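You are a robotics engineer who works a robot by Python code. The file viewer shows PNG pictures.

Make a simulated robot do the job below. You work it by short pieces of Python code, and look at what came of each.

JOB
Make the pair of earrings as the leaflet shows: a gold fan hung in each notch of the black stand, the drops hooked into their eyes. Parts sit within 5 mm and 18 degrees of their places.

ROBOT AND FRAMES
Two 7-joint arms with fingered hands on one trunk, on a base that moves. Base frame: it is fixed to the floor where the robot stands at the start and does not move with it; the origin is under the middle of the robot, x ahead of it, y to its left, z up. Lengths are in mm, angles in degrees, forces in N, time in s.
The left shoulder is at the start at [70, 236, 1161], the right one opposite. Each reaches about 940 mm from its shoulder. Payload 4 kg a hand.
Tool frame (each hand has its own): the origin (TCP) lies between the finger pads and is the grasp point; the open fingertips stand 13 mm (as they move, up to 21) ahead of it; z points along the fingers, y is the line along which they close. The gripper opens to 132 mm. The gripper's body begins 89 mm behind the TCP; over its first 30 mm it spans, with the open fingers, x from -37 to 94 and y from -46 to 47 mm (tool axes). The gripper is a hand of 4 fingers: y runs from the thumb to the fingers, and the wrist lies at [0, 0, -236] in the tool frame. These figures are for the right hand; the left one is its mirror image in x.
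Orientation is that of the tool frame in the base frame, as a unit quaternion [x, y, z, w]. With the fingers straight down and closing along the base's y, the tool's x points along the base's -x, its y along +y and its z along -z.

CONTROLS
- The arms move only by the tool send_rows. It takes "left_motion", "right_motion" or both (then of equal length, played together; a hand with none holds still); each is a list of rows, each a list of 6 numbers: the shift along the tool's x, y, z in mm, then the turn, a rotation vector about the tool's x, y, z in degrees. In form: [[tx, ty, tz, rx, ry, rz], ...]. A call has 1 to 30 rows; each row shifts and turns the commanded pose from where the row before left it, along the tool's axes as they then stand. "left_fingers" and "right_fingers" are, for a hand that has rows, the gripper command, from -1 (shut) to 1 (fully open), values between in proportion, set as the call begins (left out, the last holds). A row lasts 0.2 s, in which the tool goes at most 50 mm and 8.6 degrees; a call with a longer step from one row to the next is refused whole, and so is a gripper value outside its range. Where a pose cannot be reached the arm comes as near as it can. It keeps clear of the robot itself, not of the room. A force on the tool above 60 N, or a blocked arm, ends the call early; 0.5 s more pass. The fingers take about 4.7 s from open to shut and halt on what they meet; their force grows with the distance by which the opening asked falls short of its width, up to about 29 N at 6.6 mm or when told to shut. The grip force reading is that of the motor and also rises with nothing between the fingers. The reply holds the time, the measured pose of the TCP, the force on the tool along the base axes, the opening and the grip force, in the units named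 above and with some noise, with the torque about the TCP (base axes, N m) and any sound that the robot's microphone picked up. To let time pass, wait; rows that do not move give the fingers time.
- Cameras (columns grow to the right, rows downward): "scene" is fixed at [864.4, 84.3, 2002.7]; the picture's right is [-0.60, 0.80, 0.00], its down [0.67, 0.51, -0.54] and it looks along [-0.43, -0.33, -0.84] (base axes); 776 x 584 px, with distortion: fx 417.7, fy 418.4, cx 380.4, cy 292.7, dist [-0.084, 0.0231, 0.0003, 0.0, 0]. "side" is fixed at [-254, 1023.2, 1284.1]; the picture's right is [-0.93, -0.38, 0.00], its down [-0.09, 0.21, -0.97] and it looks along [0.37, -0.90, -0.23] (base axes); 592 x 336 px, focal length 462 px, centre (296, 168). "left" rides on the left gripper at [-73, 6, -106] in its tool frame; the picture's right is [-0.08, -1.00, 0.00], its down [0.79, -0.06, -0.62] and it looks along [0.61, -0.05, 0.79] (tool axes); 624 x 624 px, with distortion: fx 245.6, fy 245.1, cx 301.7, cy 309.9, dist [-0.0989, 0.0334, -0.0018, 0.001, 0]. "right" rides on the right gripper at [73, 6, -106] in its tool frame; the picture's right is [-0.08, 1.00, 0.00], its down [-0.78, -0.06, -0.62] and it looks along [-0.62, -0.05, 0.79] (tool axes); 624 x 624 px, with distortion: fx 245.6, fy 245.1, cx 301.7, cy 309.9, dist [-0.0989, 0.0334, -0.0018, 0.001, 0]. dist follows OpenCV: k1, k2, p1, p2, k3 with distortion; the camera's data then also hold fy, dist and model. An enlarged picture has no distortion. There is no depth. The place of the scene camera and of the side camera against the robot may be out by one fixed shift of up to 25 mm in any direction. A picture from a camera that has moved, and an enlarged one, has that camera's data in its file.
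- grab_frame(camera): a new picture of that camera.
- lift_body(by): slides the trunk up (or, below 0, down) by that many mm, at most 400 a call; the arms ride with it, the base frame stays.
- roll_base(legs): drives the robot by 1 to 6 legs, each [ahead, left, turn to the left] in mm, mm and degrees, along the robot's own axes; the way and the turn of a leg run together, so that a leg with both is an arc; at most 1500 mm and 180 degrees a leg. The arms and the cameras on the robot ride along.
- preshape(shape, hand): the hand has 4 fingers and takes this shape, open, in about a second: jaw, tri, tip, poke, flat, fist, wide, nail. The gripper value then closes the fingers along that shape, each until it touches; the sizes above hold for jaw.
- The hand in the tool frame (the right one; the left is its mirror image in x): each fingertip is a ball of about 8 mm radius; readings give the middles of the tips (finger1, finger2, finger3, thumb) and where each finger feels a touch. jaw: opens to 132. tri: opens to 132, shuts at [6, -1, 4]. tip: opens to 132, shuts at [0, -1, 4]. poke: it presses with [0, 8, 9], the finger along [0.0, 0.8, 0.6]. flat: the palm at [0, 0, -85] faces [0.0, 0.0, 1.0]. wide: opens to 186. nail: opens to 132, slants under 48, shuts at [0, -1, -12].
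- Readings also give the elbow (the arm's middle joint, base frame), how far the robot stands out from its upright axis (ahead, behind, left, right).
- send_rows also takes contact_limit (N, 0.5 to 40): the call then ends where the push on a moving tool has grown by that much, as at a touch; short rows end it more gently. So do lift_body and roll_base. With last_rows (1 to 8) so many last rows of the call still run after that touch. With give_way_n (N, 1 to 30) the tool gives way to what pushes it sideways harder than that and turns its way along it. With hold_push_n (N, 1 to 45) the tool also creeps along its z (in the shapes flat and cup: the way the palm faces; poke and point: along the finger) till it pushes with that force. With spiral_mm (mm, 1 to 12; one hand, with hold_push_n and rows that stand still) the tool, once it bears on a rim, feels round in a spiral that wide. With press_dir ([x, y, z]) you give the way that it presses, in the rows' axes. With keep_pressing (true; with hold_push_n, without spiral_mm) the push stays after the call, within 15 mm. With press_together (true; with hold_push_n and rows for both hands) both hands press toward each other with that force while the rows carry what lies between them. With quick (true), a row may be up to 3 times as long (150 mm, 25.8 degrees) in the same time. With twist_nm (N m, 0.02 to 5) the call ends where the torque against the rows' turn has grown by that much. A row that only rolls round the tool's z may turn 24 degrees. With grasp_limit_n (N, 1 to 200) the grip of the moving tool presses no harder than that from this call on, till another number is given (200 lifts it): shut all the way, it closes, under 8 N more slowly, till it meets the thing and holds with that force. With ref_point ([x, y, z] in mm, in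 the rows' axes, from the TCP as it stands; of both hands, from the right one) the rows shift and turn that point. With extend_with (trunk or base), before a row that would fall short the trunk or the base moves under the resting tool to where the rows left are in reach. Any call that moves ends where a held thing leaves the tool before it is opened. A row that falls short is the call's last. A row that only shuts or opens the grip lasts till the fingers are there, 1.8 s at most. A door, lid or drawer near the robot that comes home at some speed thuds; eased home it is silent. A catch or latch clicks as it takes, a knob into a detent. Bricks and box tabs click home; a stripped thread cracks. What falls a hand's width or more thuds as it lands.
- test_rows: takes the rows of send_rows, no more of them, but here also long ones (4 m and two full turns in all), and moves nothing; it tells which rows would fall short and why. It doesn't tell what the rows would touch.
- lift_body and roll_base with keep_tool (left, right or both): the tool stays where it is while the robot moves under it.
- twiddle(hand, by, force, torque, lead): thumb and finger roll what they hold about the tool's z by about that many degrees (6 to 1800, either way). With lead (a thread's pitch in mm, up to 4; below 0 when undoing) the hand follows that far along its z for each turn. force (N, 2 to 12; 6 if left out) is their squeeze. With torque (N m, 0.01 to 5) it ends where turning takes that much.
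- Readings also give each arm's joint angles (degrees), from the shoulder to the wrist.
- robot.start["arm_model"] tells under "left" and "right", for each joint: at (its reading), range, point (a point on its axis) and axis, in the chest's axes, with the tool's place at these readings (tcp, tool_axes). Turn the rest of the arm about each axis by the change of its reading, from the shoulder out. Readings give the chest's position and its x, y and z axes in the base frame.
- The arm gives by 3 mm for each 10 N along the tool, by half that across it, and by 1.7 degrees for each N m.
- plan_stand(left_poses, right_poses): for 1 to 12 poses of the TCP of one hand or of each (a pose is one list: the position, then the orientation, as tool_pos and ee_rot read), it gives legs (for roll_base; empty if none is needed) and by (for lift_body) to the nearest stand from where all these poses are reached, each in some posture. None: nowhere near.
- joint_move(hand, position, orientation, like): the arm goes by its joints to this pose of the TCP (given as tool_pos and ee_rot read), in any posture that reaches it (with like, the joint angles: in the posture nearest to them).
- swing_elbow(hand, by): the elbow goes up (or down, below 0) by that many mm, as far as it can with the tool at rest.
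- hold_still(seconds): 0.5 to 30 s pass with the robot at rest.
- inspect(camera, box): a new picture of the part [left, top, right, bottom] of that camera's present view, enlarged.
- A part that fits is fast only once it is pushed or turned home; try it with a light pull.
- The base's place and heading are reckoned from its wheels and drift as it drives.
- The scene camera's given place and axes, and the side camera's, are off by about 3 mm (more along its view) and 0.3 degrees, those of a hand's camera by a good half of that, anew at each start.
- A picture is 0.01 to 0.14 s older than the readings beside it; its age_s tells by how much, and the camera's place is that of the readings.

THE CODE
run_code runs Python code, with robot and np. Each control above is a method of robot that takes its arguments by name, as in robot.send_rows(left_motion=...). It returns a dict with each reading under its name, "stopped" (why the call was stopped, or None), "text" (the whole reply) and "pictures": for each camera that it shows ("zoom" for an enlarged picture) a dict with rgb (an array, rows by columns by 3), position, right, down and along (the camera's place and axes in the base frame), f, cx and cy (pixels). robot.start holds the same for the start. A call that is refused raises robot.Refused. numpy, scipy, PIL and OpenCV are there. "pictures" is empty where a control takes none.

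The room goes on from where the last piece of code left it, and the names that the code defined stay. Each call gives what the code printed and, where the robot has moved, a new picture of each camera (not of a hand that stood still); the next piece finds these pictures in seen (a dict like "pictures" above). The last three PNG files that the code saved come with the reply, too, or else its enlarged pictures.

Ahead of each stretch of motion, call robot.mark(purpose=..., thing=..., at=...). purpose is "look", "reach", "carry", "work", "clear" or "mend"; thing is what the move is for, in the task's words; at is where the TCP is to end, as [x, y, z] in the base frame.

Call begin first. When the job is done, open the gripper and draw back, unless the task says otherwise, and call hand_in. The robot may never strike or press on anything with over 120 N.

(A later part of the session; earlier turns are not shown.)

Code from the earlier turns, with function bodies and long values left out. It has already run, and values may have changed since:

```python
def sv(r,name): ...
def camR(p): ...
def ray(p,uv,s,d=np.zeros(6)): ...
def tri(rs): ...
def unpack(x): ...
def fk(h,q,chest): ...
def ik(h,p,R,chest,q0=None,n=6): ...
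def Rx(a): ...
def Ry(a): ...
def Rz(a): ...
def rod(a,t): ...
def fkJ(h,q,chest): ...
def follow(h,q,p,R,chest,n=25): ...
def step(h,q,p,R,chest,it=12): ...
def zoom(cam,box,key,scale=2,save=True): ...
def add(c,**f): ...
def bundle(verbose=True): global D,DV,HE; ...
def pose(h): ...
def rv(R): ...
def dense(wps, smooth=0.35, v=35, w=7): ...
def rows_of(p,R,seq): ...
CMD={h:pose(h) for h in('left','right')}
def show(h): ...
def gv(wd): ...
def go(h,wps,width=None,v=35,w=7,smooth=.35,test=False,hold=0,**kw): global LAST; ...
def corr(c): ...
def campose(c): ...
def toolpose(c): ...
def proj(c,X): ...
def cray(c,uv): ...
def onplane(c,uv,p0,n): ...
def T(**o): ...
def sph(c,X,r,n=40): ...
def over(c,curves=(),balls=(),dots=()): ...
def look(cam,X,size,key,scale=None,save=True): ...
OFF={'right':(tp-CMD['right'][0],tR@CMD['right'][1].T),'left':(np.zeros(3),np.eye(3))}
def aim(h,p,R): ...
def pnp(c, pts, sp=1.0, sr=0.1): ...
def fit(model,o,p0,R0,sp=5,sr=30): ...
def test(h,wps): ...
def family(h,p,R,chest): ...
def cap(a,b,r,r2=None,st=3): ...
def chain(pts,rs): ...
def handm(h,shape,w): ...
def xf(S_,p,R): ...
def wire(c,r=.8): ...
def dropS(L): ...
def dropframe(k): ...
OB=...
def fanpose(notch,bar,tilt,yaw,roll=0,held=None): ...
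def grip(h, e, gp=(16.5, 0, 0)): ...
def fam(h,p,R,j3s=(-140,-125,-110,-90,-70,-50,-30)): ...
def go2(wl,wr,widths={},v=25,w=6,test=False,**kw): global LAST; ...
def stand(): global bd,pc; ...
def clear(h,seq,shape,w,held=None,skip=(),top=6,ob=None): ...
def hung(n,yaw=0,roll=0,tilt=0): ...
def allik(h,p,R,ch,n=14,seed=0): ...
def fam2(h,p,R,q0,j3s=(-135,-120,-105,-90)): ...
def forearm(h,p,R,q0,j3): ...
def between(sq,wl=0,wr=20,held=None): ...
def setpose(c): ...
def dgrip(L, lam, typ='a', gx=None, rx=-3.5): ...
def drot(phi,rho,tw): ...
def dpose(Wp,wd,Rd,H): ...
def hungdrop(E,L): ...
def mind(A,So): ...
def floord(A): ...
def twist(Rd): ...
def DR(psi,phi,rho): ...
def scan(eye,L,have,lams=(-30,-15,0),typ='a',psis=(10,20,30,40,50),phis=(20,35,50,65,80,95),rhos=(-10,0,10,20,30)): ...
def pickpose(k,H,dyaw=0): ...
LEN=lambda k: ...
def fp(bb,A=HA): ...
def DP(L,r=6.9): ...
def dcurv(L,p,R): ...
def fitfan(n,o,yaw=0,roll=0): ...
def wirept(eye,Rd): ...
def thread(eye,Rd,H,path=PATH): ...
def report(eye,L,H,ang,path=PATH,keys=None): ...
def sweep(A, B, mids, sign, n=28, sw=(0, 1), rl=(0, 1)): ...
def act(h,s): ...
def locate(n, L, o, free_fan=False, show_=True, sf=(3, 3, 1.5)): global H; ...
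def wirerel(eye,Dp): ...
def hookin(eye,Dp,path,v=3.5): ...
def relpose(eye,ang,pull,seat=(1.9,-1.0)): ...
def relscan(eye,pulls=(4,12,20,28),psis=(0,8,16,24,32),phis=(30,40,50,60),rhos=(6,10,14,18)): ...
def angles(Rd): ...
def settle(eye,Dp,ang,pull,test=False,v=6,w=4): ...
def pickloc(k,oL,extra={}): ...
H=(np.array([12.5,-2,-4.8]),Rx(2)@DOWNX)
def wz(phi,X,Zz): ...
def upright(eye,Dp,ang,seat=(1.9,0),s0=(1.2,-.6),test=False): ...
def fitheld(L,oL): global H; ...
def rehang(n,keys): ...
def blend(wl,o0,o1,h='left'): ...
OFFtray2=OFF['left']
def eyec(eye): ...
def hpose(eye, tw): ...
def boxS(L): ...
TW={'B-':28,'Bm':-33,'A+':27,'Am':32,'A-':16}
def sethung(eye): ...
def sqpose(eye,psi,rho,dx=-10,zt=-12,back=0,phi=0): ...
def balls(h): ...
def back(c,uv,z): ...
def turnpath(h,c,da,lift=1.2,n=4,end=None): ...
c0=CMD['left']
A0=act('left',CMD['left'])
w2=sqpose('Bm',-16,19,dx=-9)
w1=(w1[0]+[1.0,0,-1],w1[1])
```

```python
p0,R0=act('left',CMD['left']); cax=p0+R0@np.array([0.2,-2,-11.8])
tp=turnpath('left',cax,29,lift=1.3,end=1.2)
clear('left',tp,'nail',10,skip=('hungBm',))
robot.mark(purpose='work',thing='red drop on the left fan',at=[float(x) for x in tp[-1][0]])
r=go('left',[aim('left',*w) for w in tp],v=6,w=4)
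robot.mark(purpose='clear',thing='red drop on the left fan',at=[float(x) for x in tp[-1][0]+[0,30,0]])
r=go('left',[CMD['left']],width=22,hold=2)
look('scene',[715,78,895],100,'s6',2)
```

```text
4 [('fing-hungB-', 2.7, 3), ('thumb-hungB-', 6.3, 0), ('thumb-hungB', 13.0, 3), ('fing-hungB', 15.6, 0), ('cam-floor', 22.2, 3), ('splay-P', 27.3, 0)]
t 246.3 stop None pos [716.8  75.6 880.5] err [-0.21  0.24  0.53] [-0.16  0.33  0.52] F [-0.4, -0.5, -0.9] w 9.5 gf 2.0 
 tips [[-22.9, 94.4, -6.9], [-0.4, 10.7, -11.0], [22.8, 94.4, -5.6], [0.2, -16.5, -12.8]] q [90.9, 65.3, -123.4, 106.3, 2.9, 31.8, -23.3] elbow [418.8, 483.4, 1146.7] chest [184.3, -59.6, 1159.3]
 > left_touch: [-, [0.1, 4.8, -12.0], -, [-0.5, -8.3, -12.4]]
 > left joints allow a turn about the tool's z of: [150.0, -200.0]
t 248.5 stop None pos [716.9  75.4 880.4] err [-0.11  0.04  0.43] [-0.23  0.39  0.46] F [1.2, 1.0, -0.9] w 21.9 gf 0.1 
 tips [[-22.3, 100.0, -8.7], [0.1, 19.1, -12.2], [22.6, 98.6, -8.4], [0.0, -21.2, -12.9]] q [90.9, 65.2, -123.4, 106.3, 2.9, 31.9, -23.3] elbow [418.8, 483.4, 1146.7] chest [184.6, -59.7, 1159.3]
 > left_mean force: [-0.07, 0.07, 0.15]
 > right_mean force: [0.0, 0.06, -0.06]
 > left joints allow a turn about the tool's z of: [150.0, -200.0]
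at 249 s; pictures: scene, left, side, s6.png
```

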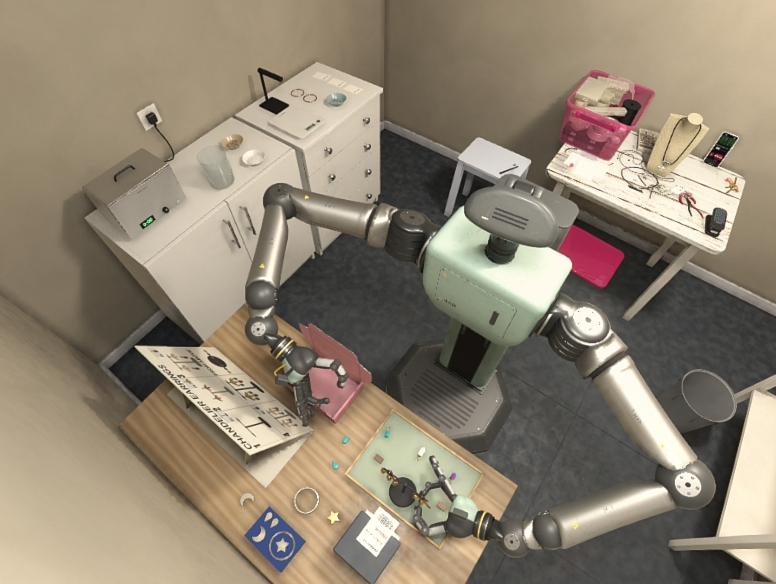

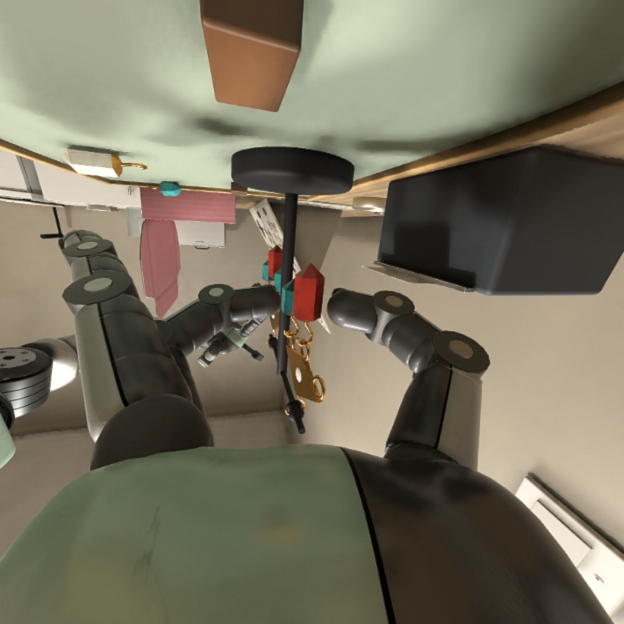

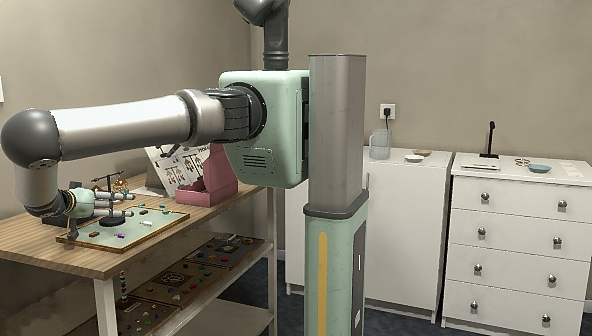

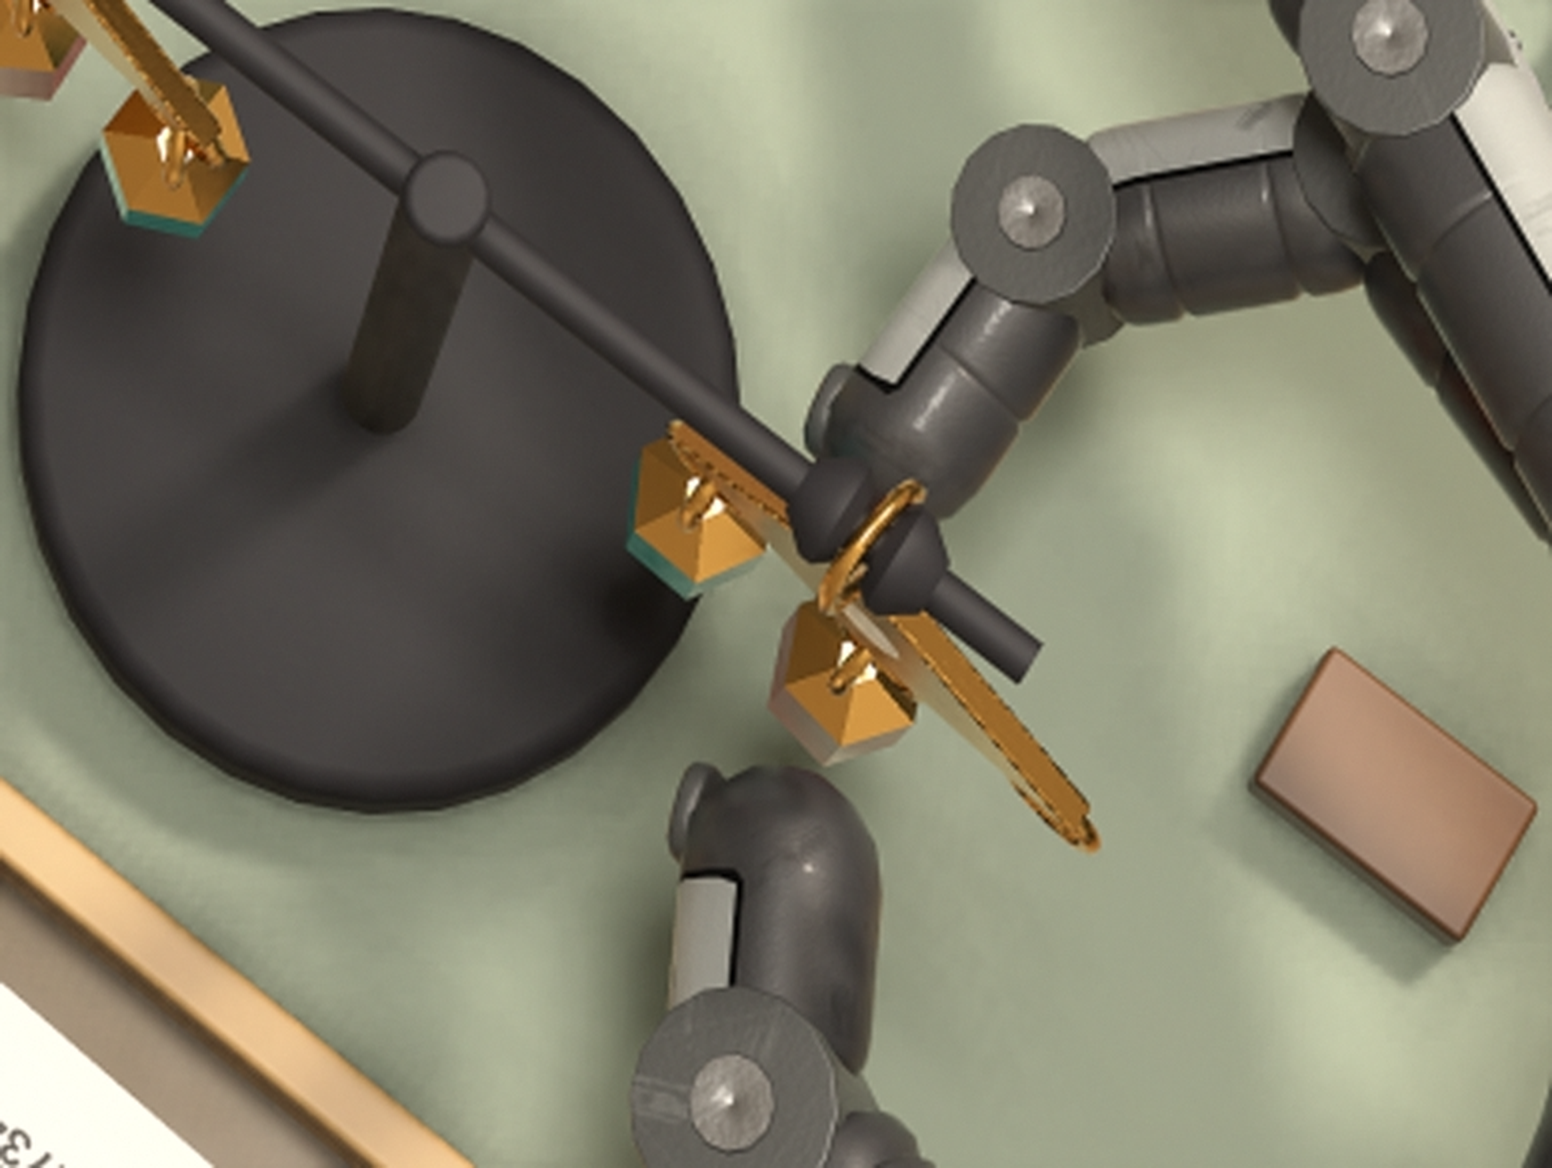

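```python
TW['Bm']=-6; sethung('Bm')
from scipy.spatial.distance import cdist
def cl(h,pose,w,skip=(),keys=None):
    hm=handm(h,'nail',w); out={}
    for n,S in hm.items():
        A=xf(S,*pose)
        out[n+'-floor']=floord(A)
        for k,B in OB.items():
            if k in skip or (keys and k not in keys): continue
            out[n+'-'+k]=mind(A,B)
    return sorted([(round(float(v),1),k) for k,v in out.items()])
res=[]
for dy in (-25,-20,-15,-10,-5,0,5,10,15,20,25):
  for lam in (-10,-5,0,5,10,15,20):
    for rx in (-3,-5.5,-8):
      for dz in (2.0,3.0):
        H1=dgrip(22,lam,gx=-10,rx=rx); pp=pickpose('T1',H1,dy); pp=(pp[0]+[0,0,dz],pp[1])
        c=cl('left',pp,16,skip=('T1',),keys=('rim','W','P','blkA','hungA','hungA-','bar'))
        res.append((c[0][0],dy,lam,rx,dz,c[:4]))
res.sort(key=lambda x:-x[0])
for x in res[:14]: print(x)
print()
for x in [x for x in res if abs(x[1])<=10][:10]: print(x)
```

```text
(0.9, 25, 0, -3, 3.0, [(0.9, 'thumb-rim'), (1.3, 'splay-floor'), (1.8, 'thumb-floor'), (3.2, 'fing-floor')])
(0.8, 25, 5, -3, 3.0, [(0.8, 'thumb-rim'), (1.8, 'thumb-floor'), (3.2, 'fing-floor'), (3.3, 'splay-floor')])
(0.7, 25, 10, -3, 3.0, [(0.7, 'thumb-rim'), (1.8, 'thumb-floor'), (2.4, 'splay-floor'), (3.2, 'fing-floor')])
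(0.5, 20, 0, -3, 3.0, [(0.5, 'thumb-rim'), (1.3, 'splay-floor'), (1.8, 'thumb-floor'), (3.2, 'fing-floor')])
(0.2, 15, 0, -3, 3.0, [(0.2, 'thumb-rim'), (0.7, 'splay-rim'), (1.3, 'splay-floor'), (1.8, 'thumb-floor')])
(-0.1, 25, 0, -3, 2.0, [(-0.1, 'thumb-rim'), (0.3, 'splay-floor'), (0.8, 'thumb-floor'), (2.2, 'fing-floor')])
(-0.2, 25, 5, -3, 2.0, [(-0.2, 'thumb-rim'), (0.8, 'thumb-floor'), (2.2, 'fing-floor'), (2.3, 'splay-floor')])
(-0.3, 25, 10, -3, 2.0, [(-0.3, 'thumb-rim'), (0.8, 'thumb-floor'), (1.4, 'splay-floor'), (2.2, 'fing-floor')])
(-0.4, 20, 0, -3, 2.0, [(-0.4, 'thumb-rim'), (0.3, 'splay-floor'), (0.8, 'thumb-floor'), (2.2, 'fing-floor')])
(-0.6, 25, -10, -5.5, 3.0, [(-0.6, 'thumb-rim'), (1.1, 'thumb-floor'), (1.4, 'splay-floor'), (3.9, 'fing-floor')])
(-0.6, 25, -5, -5.5, 3.0, [(-0.6, 'thumb-rim'), (1.1, 'thumb-floor'), (3.4, 'splay-floor'), (3.9, 'fing-floor')])
(-0.6, 25, 0, -5.5, 3.0, [(-0.6, 'thumb-rim'), (1.1, 'thumb-floor'), (3.9, 'fing-floor'), (5.4, 'splay-floor')])
(-0.6, 25, 5, -5.5, 3.0, [(-0.6, 'thumb-rim'), (1.1, 'thumb-floor'), (3.9, 'fing-floor'), (7.4, 'splay-floor')])
(-0.6, 25, 10, -5.5, 3.0, [(-0.6, 'thumb-rim'), (1.1, 'thumb-floor'), (3.9, 'fing-floor'), (6.4, 'splay-floor')])

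(-1.3, 10, 0, -5.5, 3.0, [(-1.3, 'thumb-rim'), (-0.9, 'splay-W'), (1.1, 'thumb-floor'), (2.0, 'splay-rim')])
(-1.3, 10, 5, -5.5, 3.0, [(-1.3, 'thumb-rim'), (0.1, 'splay-rim'), (0.6, 'splay-W'), (1.1, 'thumb-floor')])
(-1.4, 5, 10, -5.5, 3.0, [(-1.4, 'splay-rim'), (-1.3, 'thumb-rim'), (-0.0, 'splay-W'), (1.1, 'thumb-floor')])
(-1.5, 0, 10, -5.5, 3.0, [(-1.5, 'thumb-rim'), (-0.8, 'splay-W'), (1.1, 'thumb-floor'), (1.4, 'splay-floor')])
(-1.5, 0, 15, -5.5, 3.0, [(-1.5, 'thumb-rim'), (-0.6, 'splay-floor'), (1.1, 'splay-W'), (1.1, 'thumb-floor')])
(-1.6, -10, 0, -5.5, 3.0, [(-1.6, 'thumb-rim'), (0.0, 'splay-W'), (1.1, 'thumb-floor'), (3.9, 'fing-floor')])
(-1.6, -10, 5, -5.5, 3.0, [(-1.6, 'thumb-rim'), (1.1, 'thumb-floor'), (2.0, 'splay-W'), (3.4, 'splay-floor')])
(-1.6, -10, 10, -5.5, 3.0, [(-1.6, 'thumb-rim'), (1.1, 'thumb-floor'), (1.4, 'splay-floor'), (3.7, 'splay-W')])
(-1.6, -10, 15, -5.5, 3.0, [(-1.6, 'thumb-rim'), (-0.6, 'splay-floor'), (1.1, 'thumb-floor'), (3.9, 'fing-floor')])
(-1.6, -5, 10, -5.5, 3.0, [(-1.6, 'thumb-rim'), (-0.5, 'splay-W'), (1.1, 'thumb-floor'), (1.4, 'splay-floor')])
at 249 s; pictures: none, as the robot has not moved
```

```python
for dy,lam,rx in [(20,0,-3.5),(20,3,-3.5),(22,3,-3.5),(22,0,-3.5),(23,2,-3.5)]:
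    H1=dgrip(22,lam,gx=-10,rx=rx); pp=pickpose('T1',H1,dy); pp=(pp[0]+[0,0,2.9],pp[1]); print(dy,lam,rx,cl('left',pp,16,skip=('T1',))[:7])
H1=dgrip(22,1,gx=-10,rx=-3.5); pp=pickpose('T1',H1,22); pp=(pp[0]+[0,0,2.9],pp[1]); hv=(pp[0]+[0,0,21],pp[1]); gw=pp[0]+pp[1]@np.array([0,-1,-11.])
print(cl('left',pp,17)[:4])
A0=act('left',CMD['left'])
B0=(A0[0]-A0[1][:,2]*24,A0[1])
wl=[B0]+sweep(B0,hv,[(0.15,B0[0]+[-26,14,10]),(0.38,np.array([640.,85,915])),(0.62,np.array([612.,0,915])),(0.85,hv[0]+[-3,14,42])],1,rl=(0.12,0.95),sw=(0.03,0.75))
clear('left',dense([A0]+wl,v=3,w=3),'nail',21)
_=go('left',[aim('left',*w) for w in wl],v=24,w=8.4,test=True)
```

```text
20 0 -3.5 [(0.2, 'thumb-rim'), (1.6, 'thumb-floor'), (2.0, 'splay-floor'), (3.2, 'fing-floor'), (5.1, 'splay-rim'), (12.0, 'splay-W'), (15.4, 'cam-hungA')]
20 3 -3.5 [(0.2, 'thumb-rim'), (0.8, 'splay-floor'), (1.6, 'thumb-floor'), (3.2, 'fing-floor'), (4.4, 'splay-rim'), (12.2, 'splay-W'), (21.3, 'cam-hungA')]
22 3 -3.5 [(0.2, 'thumb-rim'), (0.8, 'splay-floor'), (1.6, 'thumb-floor'), (3.2, 'fing-floor'), (6.1, 'splay-rim'), (15.5, 'splay-W'), (22.6, 'cam-hungA')]
22 0 -3.5 [(0.2, 'thumb-rim'), (1.6, 'thumb-floor'), (2.0, 'splay-floor'), (3.2, 'fing-floor'), (6.7, 'splay-rim'), (15.3, 'splay-W'), (17.1, 'cam-hungA')]
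23 2 -3.5 [(0.3, 'thumb-rim'), (1.2, 'splay-floor'), (1.6, 'thumb-floor'), (3.2, 'fing-floor'), (7.1, 'splay-rim'), (17.1, 'splay-W'), (21.5, 'cam-hungA')]
[(0.1, 'thumb-rim'), (0.8, 'thumb-T1'), (1.5, 'thumb-floor'), (1.6, 'splay-floor')]
swing 75 roll 59
111 [('thumb-hungBm', 1.2, 1), ('fing-hungBm', 4.4, 0), ('fing-hungB-', 6.5, 0), ('thumb-hungB', 7.5, 24), ('thumb-bar', 13.9, 36), ('thumb-hungB-', 14.9, 0)]
17 every row is in reach
left fingertips at the last pose, as now bent (base frame): [[569.0, 2.0, 852.0], [609.0, -72.0, 849.0], [537.0, -30.0, 851.0], [637.0, -101.0, 848.0]]
at 249 s; pictures: scene, side
```

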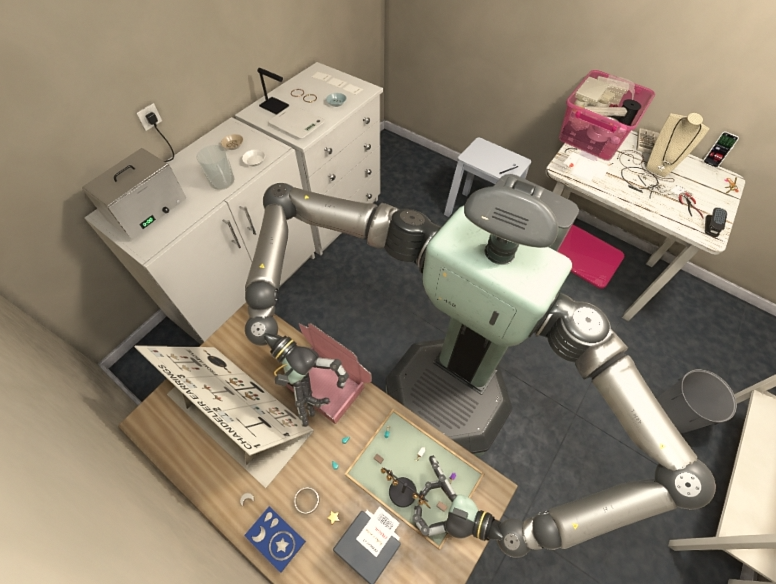

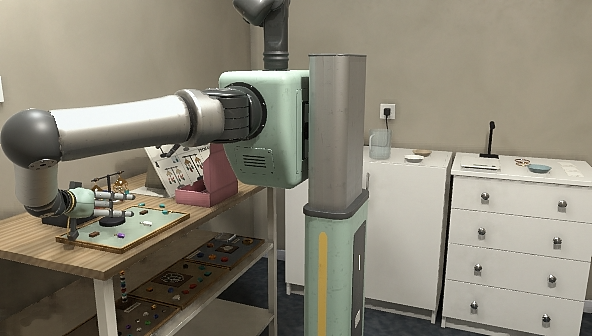

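```python
B0=(A0[0]-A0[1][:,2]*24+[2.5,0,-4],A0[1])
wl=sweep(B0,hv,[(0.15,B0[0]+[-24,22,8]),(0.38,np.array([636.,92,912])),(0.62,np.array([610.,0,915])),(0.85,hv[0]+[-3,14,42])],1,rl=(0.12,0.95),sw=(0.05,0.75))
clear('left',dense([A0,B0],v=3,w=3),'nail',22); clear('left',dense([B0]+wl,v=3,w=3),'nail',21)
r=go('left',[aim('left',*B0)],v=8)
THING='fourth teal drop'
robot.mark(purpose='reach',thing=THING,at=[float(x) for x in pp[0]])
OFFB=OFF['left']
r=go('left',blend(wl,OFFB,OFFtray2),width=17.5,v=24,w=8.0)
look('left',gw+np.array([0,0,6]),100,'l4',2); look('scene',[715,37,900],130,'s6',2)
```

```text
swing 75 roll 59
9 [('thumb-hungBm', 2.1, 0), ('fing-hungBm', 4.8, 0), ('fing-hungB-', 6.7, 0), ('thumb-hungB-', 15.4, 0), ('thumb-hungB', 16.6, 0), ('fing-hungB', 18.8, 2)]
109 [('fing-hungBm', 11.7, 0), ('thumb-hungB', 13.1, 20), ('thumb-hungBm', 13.9, 0), ('thumb-T1', 16.1, 108), ('fing-T1', 18.1, 108), ('cam-bar', 19.9, 108)]
t 249.8 stop None pos [714.3  95.6 884.5] err [-0.11 -1.87  0.72] [-0.23  0.39  0.46] F [0.7, -0.4, 0.1] w 21.9 gf 0.1 
 tips [[-22.3, 100.0, -8.7], [0.1, 19.1, -12.2], [22.9, 98.4, -8.0], [0.0, -21.2, -12.9]] q [91.9, 67.9, -123.5, 105.9, 1.3, 34.7, -24.3] elbow [404.6, 487.6, 1148.6] chest [184.4, -59.6, 1159.3]
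 > left joints allow a turn about the tool's z of: [150.0, -200.0]
t 254.2 stop None pos [619.3 -83.1 833.6] err [ 1.26 -0.81 -1.15] [-0.06  0.09  0.6 ] F [-0.3, -0.1, -0.5] w 17.6 gf 0.0 
 tips [[-22.7, 101.6, -11.8], [0.2, 17.3, -10.1], [23.5, 100.2, -10.2], [0.2, -19.3, -12.3]] q [113.4, 0.3, -119.5, 103.0, -59.3, 18.8, -35.5] elbow [576.3, 151.8, 1286.2] chest [183.3, -61.6, 1162.3]
 > left joints allow a turn about the tool's z of: [150.0, -210.0]
at 254 s; pictures: scene, left, side, l4.png, s6.png
```

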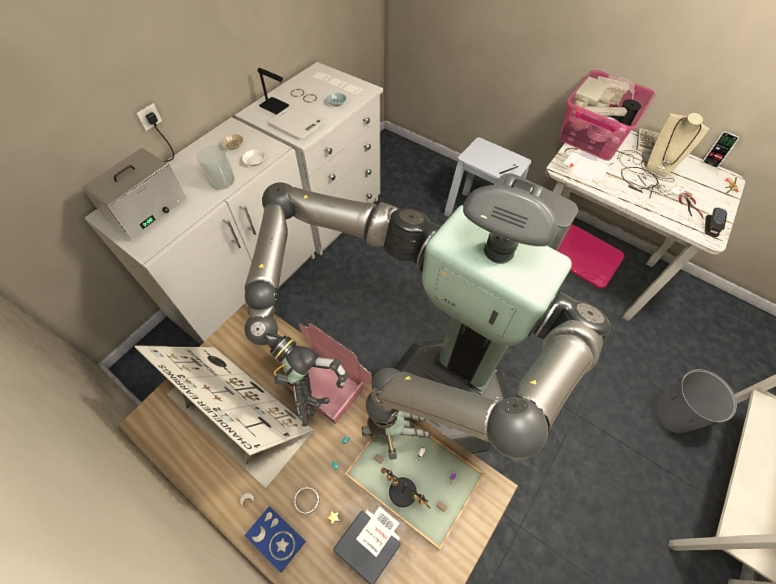

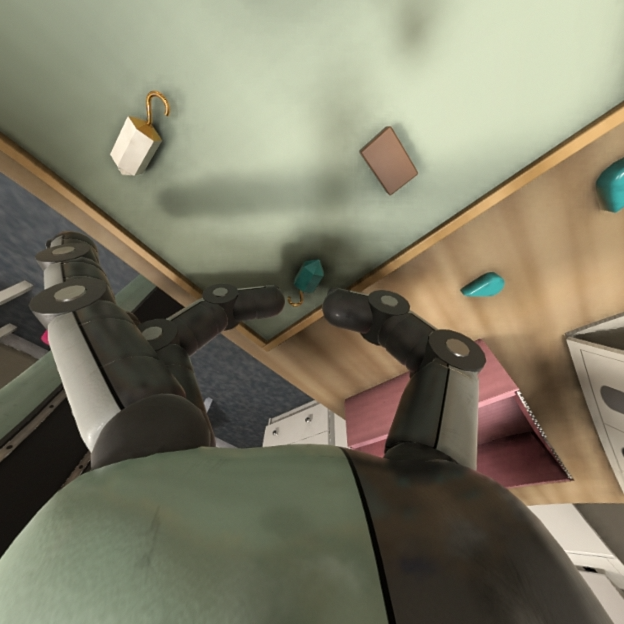

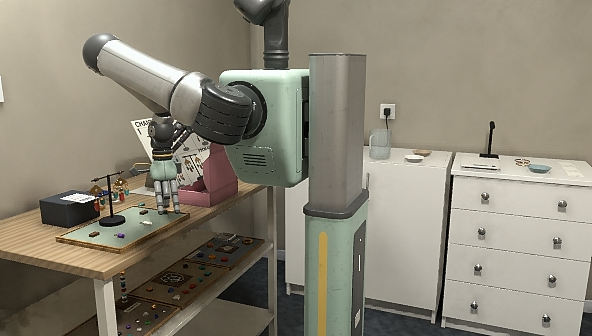

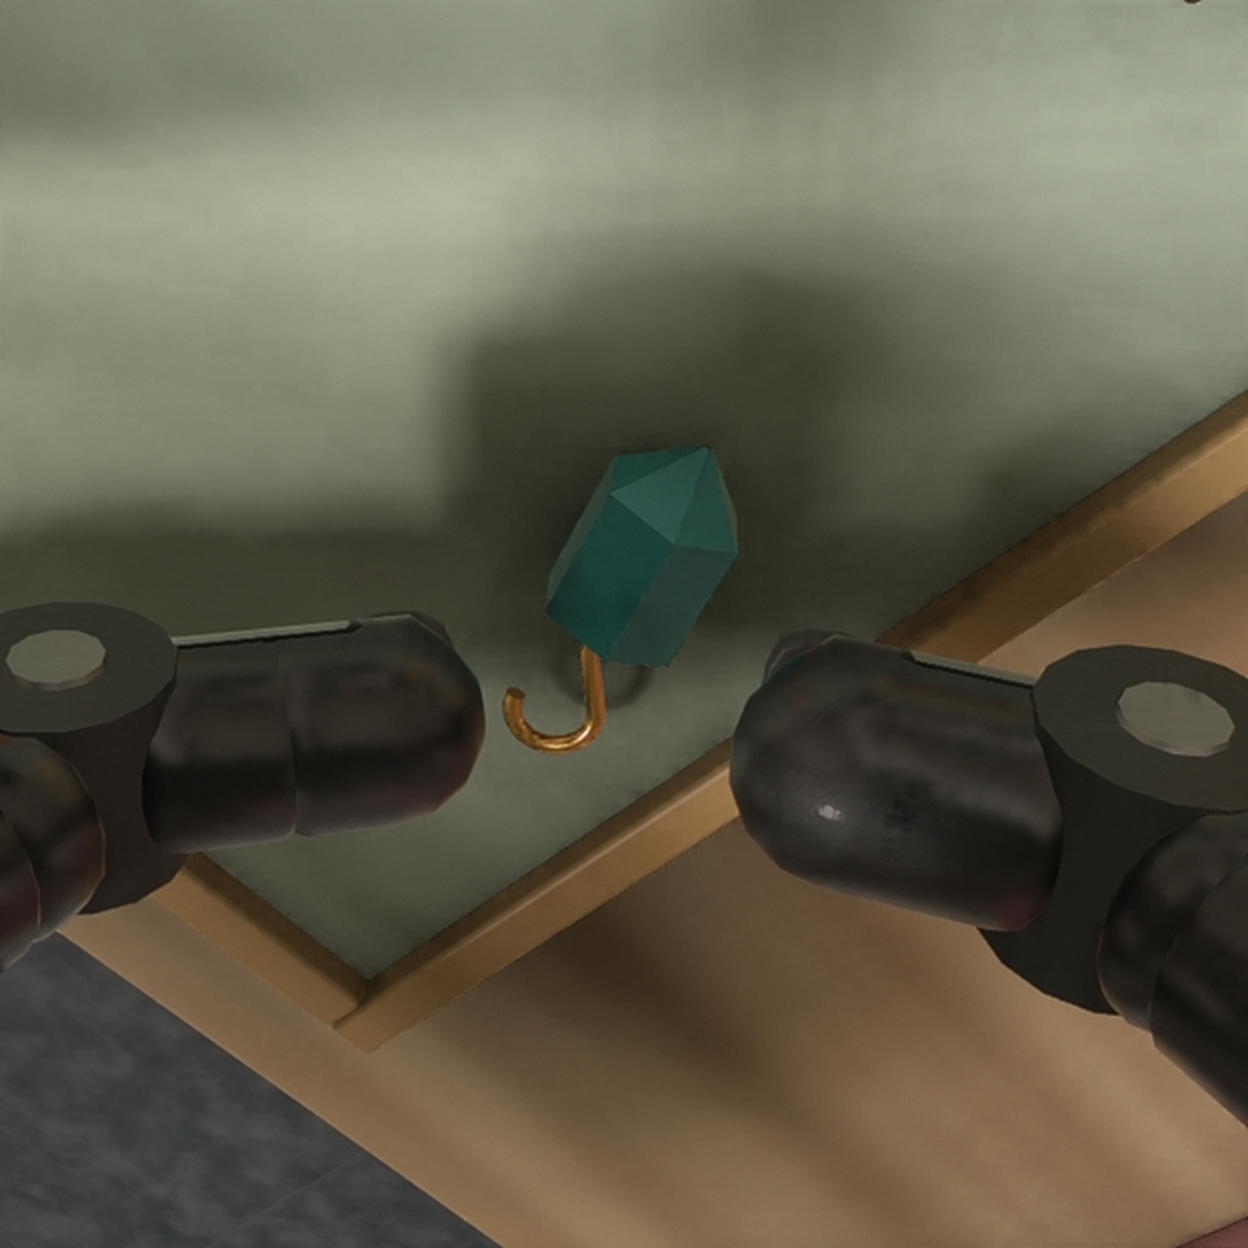

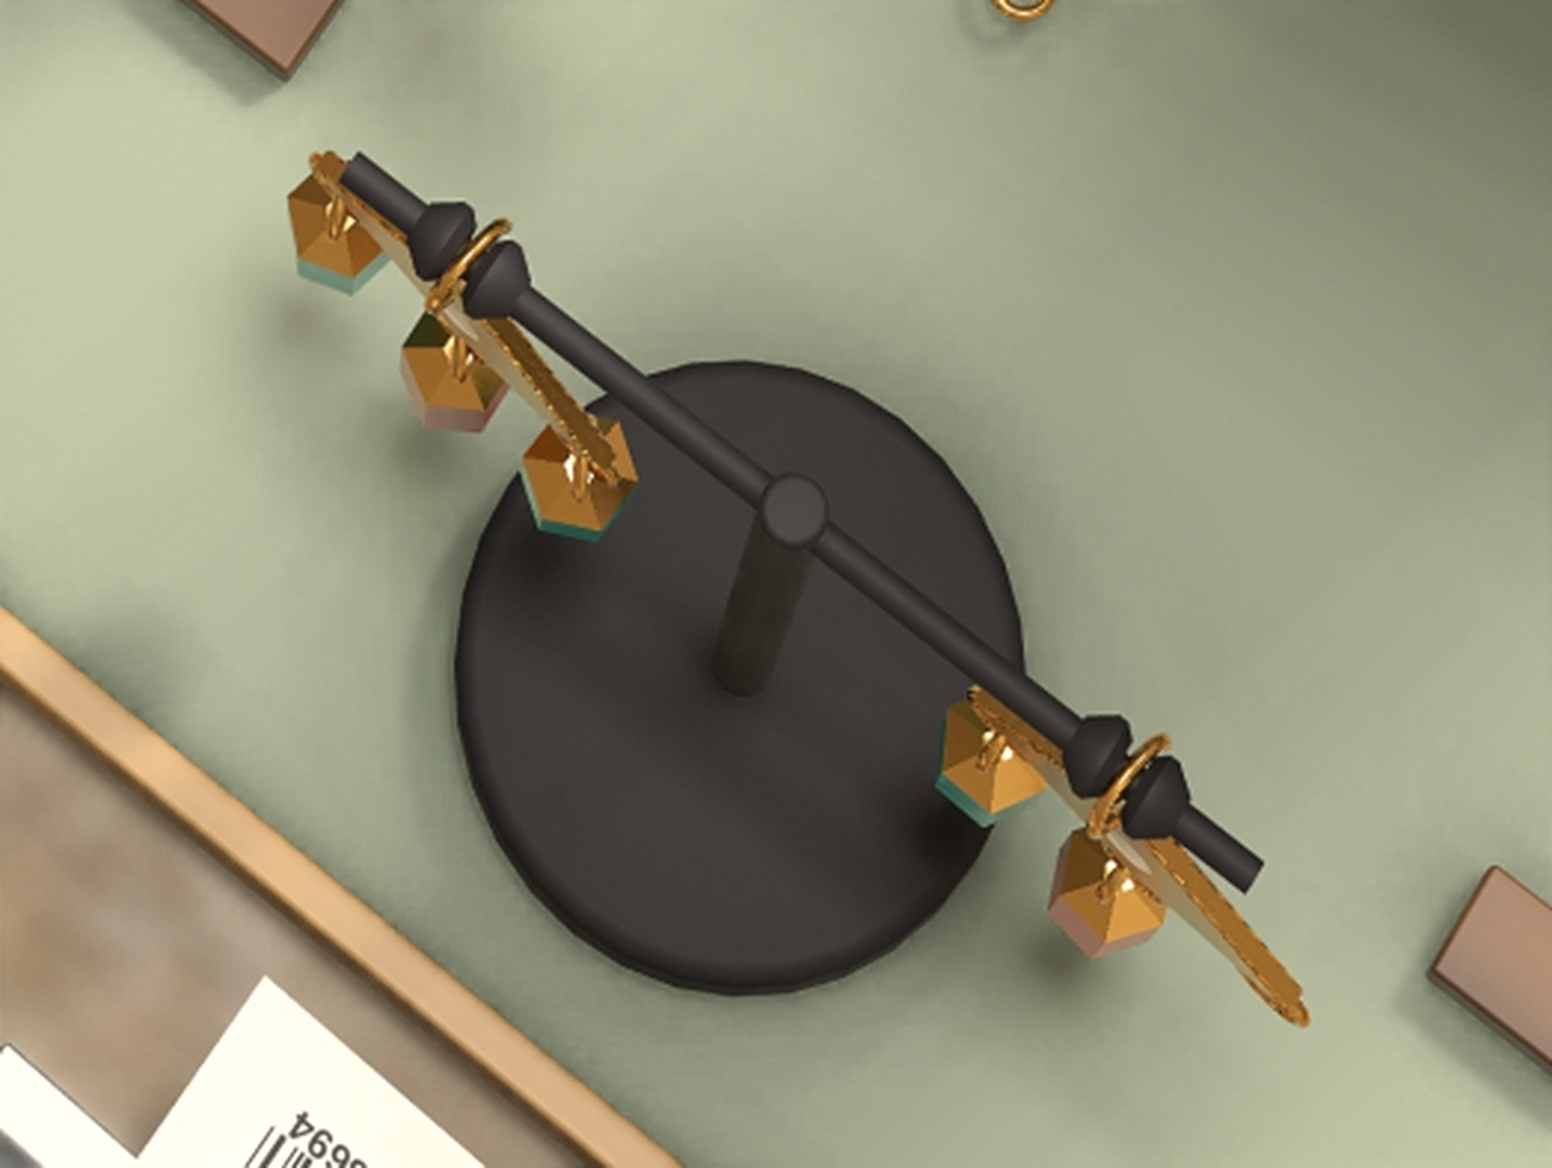

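```python
pickloc('T1',dict(tip=(709,447),end=(515,694),bt=(673,545),brt=(611,494),blt=(738,552),at=(607,661),art=(545,610),alt=(670,666),brb=(616,456)))
assert np.abs(OFF['left'][0]-OFFtray2[0]).max()<4
pq=(pp[0]-pp[1][:,1]*0.0,pp[1]); print(cl('left',pq,17.6)[:6])
r=go('left',[aim('left',pq[0]+[0,0,12],pq[1]),aim('left',*pq)],v=6)
look('left',gw+np.array([0,0,0]),70,'l4',2)
```

```text
pnp [-0.74  0.85  0.55 -0.03  0.04 -0.18] res mm 0.30248972263927376
tool [618.31 -82.48 836.53] off [ 0.27 -0.19  1.78] [0.05 0.24 0.36]
fit res mm [ 0.   0.   0.1  0.1  0.1  0.  -0.   0.   0.1  0.1 -0.1 -0.1  0.1  0.1 -0.1 -0.1 -0.1 -0.1]
[0.56 0.34 0.82] [-0.39  1.52  0.91]
[(0.0, 'thumb-rim'), (1.1, 'thumb-T1'), (1.5, 'thumb-floor'), (1.6, 'splay-floor'), (3.0, 'fing-T1'), (3.3, 'fing-floor')]
t 255.7 stop None pos [619.8 -84.5 813.1] err [ 1.08 -1.56  0.12] [ 0.11 -0.12  0.33] F [-0.6, -0.4, -0.3] w 17.6 gf 0.0 
 tips [[-22.7, 101.6, -11.8], [0.2, 17.3, -10.1], [23.5, 100.2, -10.2], [0.2, -19.3, -12.3]] q [111.1, -0.7, -120.9, 102.2, -58.4, 16.2, -35.9] elbow [579.5, 144.0, 1270.6] chest [183.2, -61.6, 1162.4]
 > left joints allow a turn about the tool's z of: [150.0, -210.0]
at 256 s; pictures: scene, left, side, l4.png
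```

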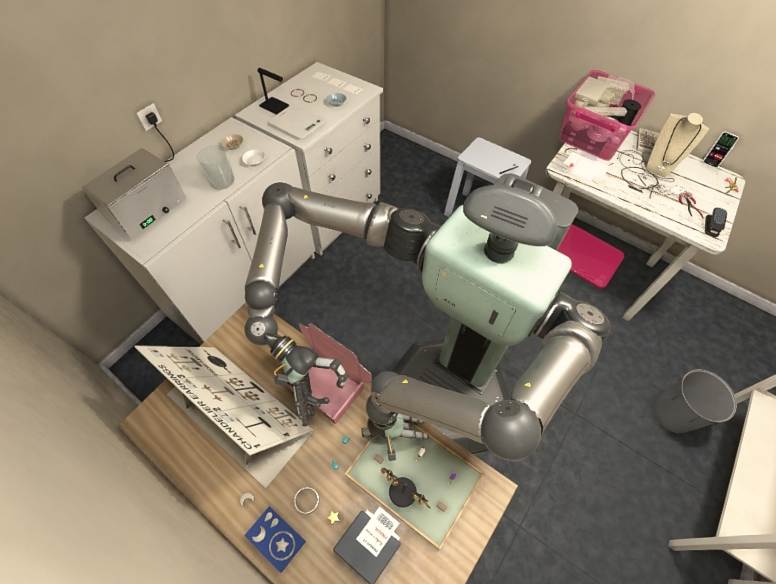

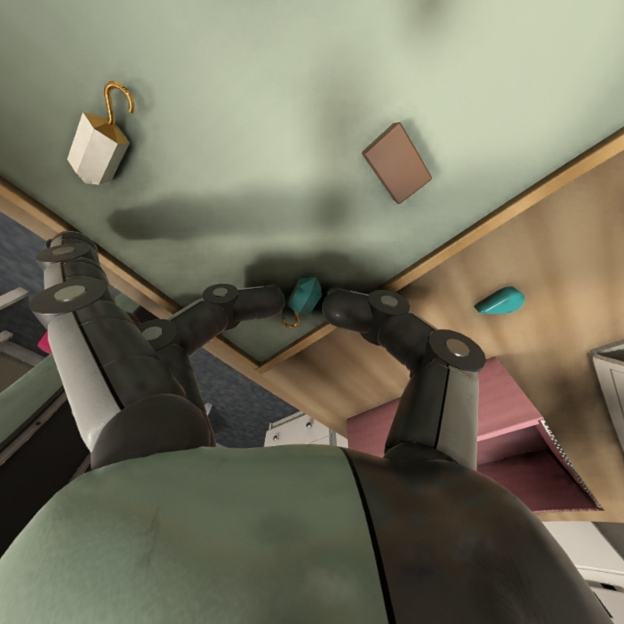

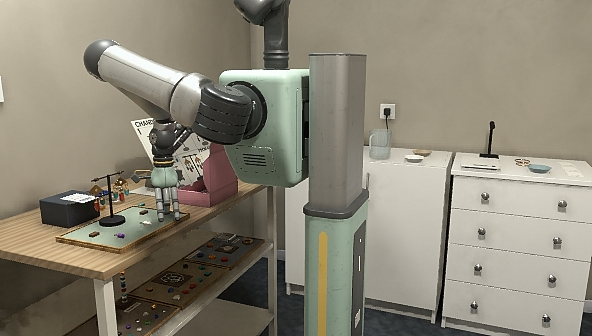

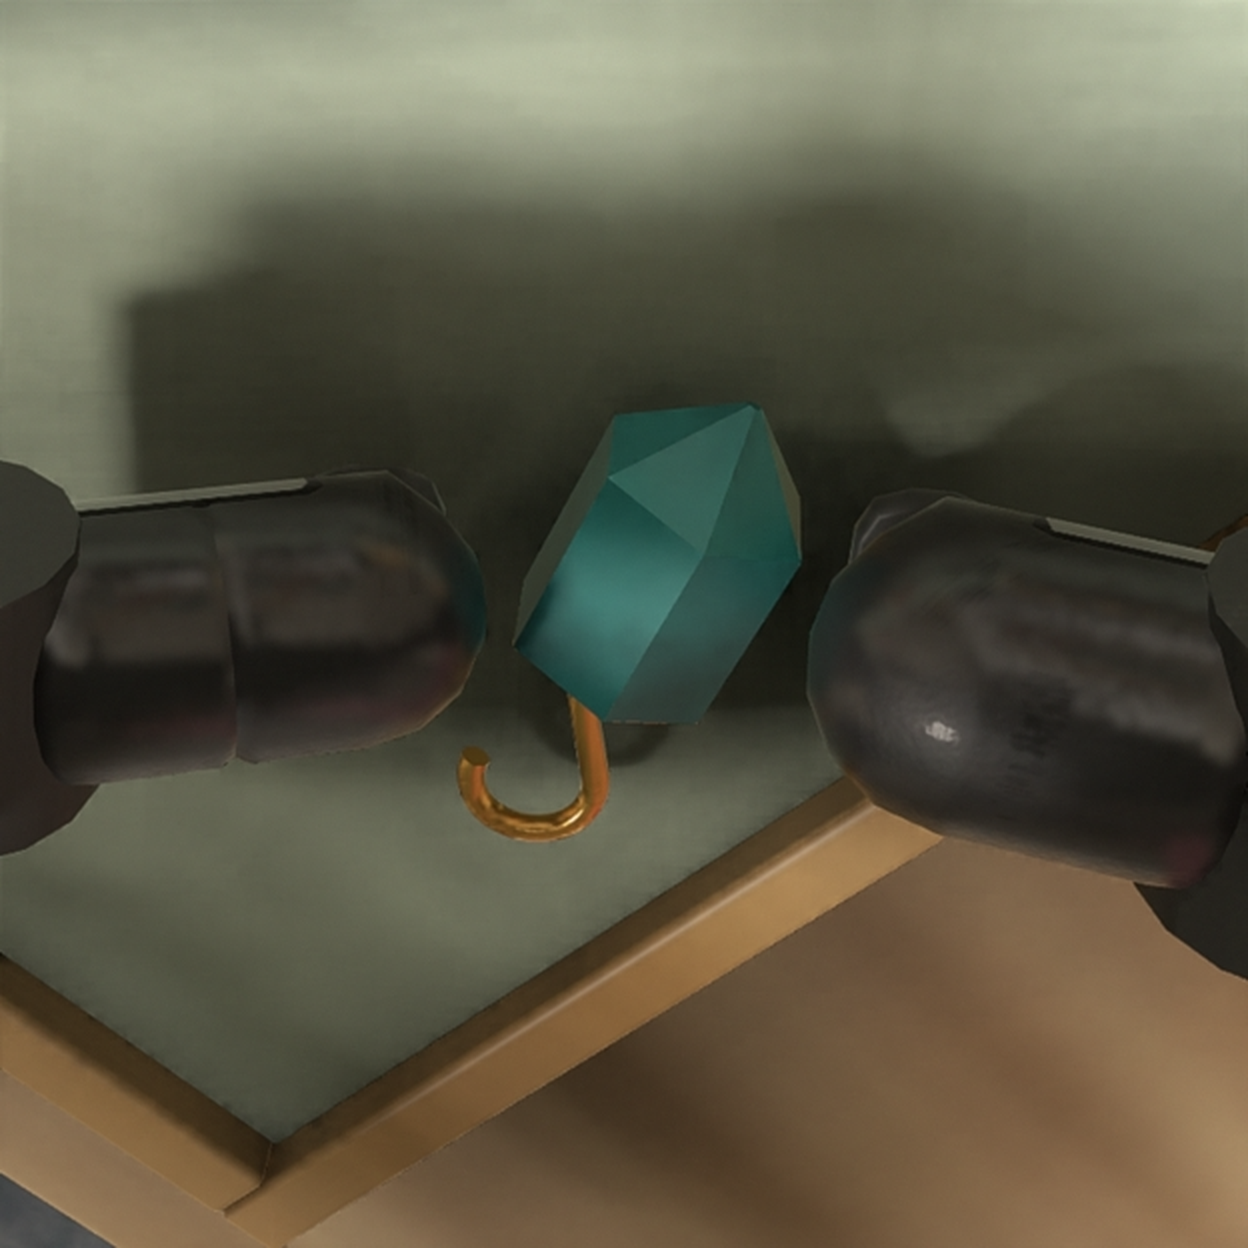

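```python
Hs=H
ob=dict(tip=(755,404),end=(475,758),bt=(701,554),brt=(607,478),blt=(802,563),at=(604,720),art=(512,644),alt=(698,724),brb=(615,415))
fitheld(22,ob); print(H[0]+H[1]@np.array([-10,0,0.])); H=Hs
Os=OFF['left']; pickloc('T1',ob); print(act('left',CMD['left'])[0],pp[0]); print(cl('left',act('left',CMD['left']),17.6)[:5])
```

```text
fit res mm [ 0.   0.1 -0.   0.1  0.   0.1 -0.  -0.  -0.1 -0.  -0.1  0.   0.1  0.   0.  -0.1  0.1 -0.1]
[ 8.34  2.65 -5.49] [ 4.29 -0.47 20.83]
[-1.   -0.9  -5.71]
pnp [-1.18  1.    0.35  0.01  0.05 -0.15] res mm 0.24832553917597405
tool [618.96 -83.72 815.22] off [ 0.23 -0.78  2.25] [0.06 0.03 0.03]
fit res mm [ 0.   0.1 -0.   0.1  0.   0.1 -0.  -0.  -0.1 -0.  -0.1  0.   0.1  0.   0.  -0.1  0.1 -0.1]
[0.56 0.29 0.73] [0.53 1.13 0.83]
[618.96 -83.72 815.22] [619.   -83.13 814.76]
[(0.5, 'thumb-rim'), (1.7, 'thumb-T1'), (1.8, 'splay-floor'), (2.0, 'thumb-floor'), (2.7, 'fing-T1')]
at 256 s; pictures: none, as the robot has not moved
```

```python
c0=CMD['left']
r=go('left',[c0],width=0,hold=4,grasp_limit_n=3)
robot.mark(purpose='carry',thing=THING,at=[705.,105.,890.])
c0=CMD['left']
r=go('left',[(c0[0]+[0,0,10],c0[1])],v=6)
look('left',gw+np.array([0,0,10]),70,'l4',2)
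```

```text
t 257.6 stop None pos [620.  -84.5 813.1] err [ 1.28 -1.56  0.12] [ 0.11 -0.12  0.33] F [-0.7, -1.0, 0.3] w 6.4 gf 3.2 
 tips [[-22.5, 92.3, -4.1], [0.0, 10.9, -10.6], [22.8, 96.1, -6.9], [-0.2, -13.8, -13.6]] q [111.1, -0.7, -120.9, 102.2, -58.4, 16.2, -36.0] elbow [579.5, 144.0, 1270.6] chest [183.3, -61.6, 1162.3]
 > left_mean force: [-0.17, 0.12, 0.11]
 > left_touch: [-, [-0.1, 5.3, -5.7], -, [-1.9, -7.3, -5.8]]
 > right_mean force: [-0.03, 0.1, 0.12]
 > left joints allow a turn about the tool's z of: [150.0, -210.0]
t 258.5 stop None pos [621.2 -84.  823.9] err [ 2.48 -1.06  0.92] [ 0.11 -0.12  0.33] F [0.3, 0.3, 0.4] w 6.4 gf 3.5 
 tips [[-22.5, 92.3, -4.1], [0.0, 10.9, -10.6], [22.8, 96.1, -6.9], [-0.2, -13.8, -13.6]] q [112.2, -0.4, -120.2, 102.5, -59.0, 17.2, -36.0] elbow [577.5, 150.4, 1277.2] chest [183.3, -61.6, 1162.3]
 > left_touch: [-, [0.5, 4.5, -5.5], -, [-2.0, -7.1, -5.7]]
 > left joints allow a turn about the tool's z of: [150.0, -210.0]
at 259 s; pictures: scene, left, side, l4.png
```

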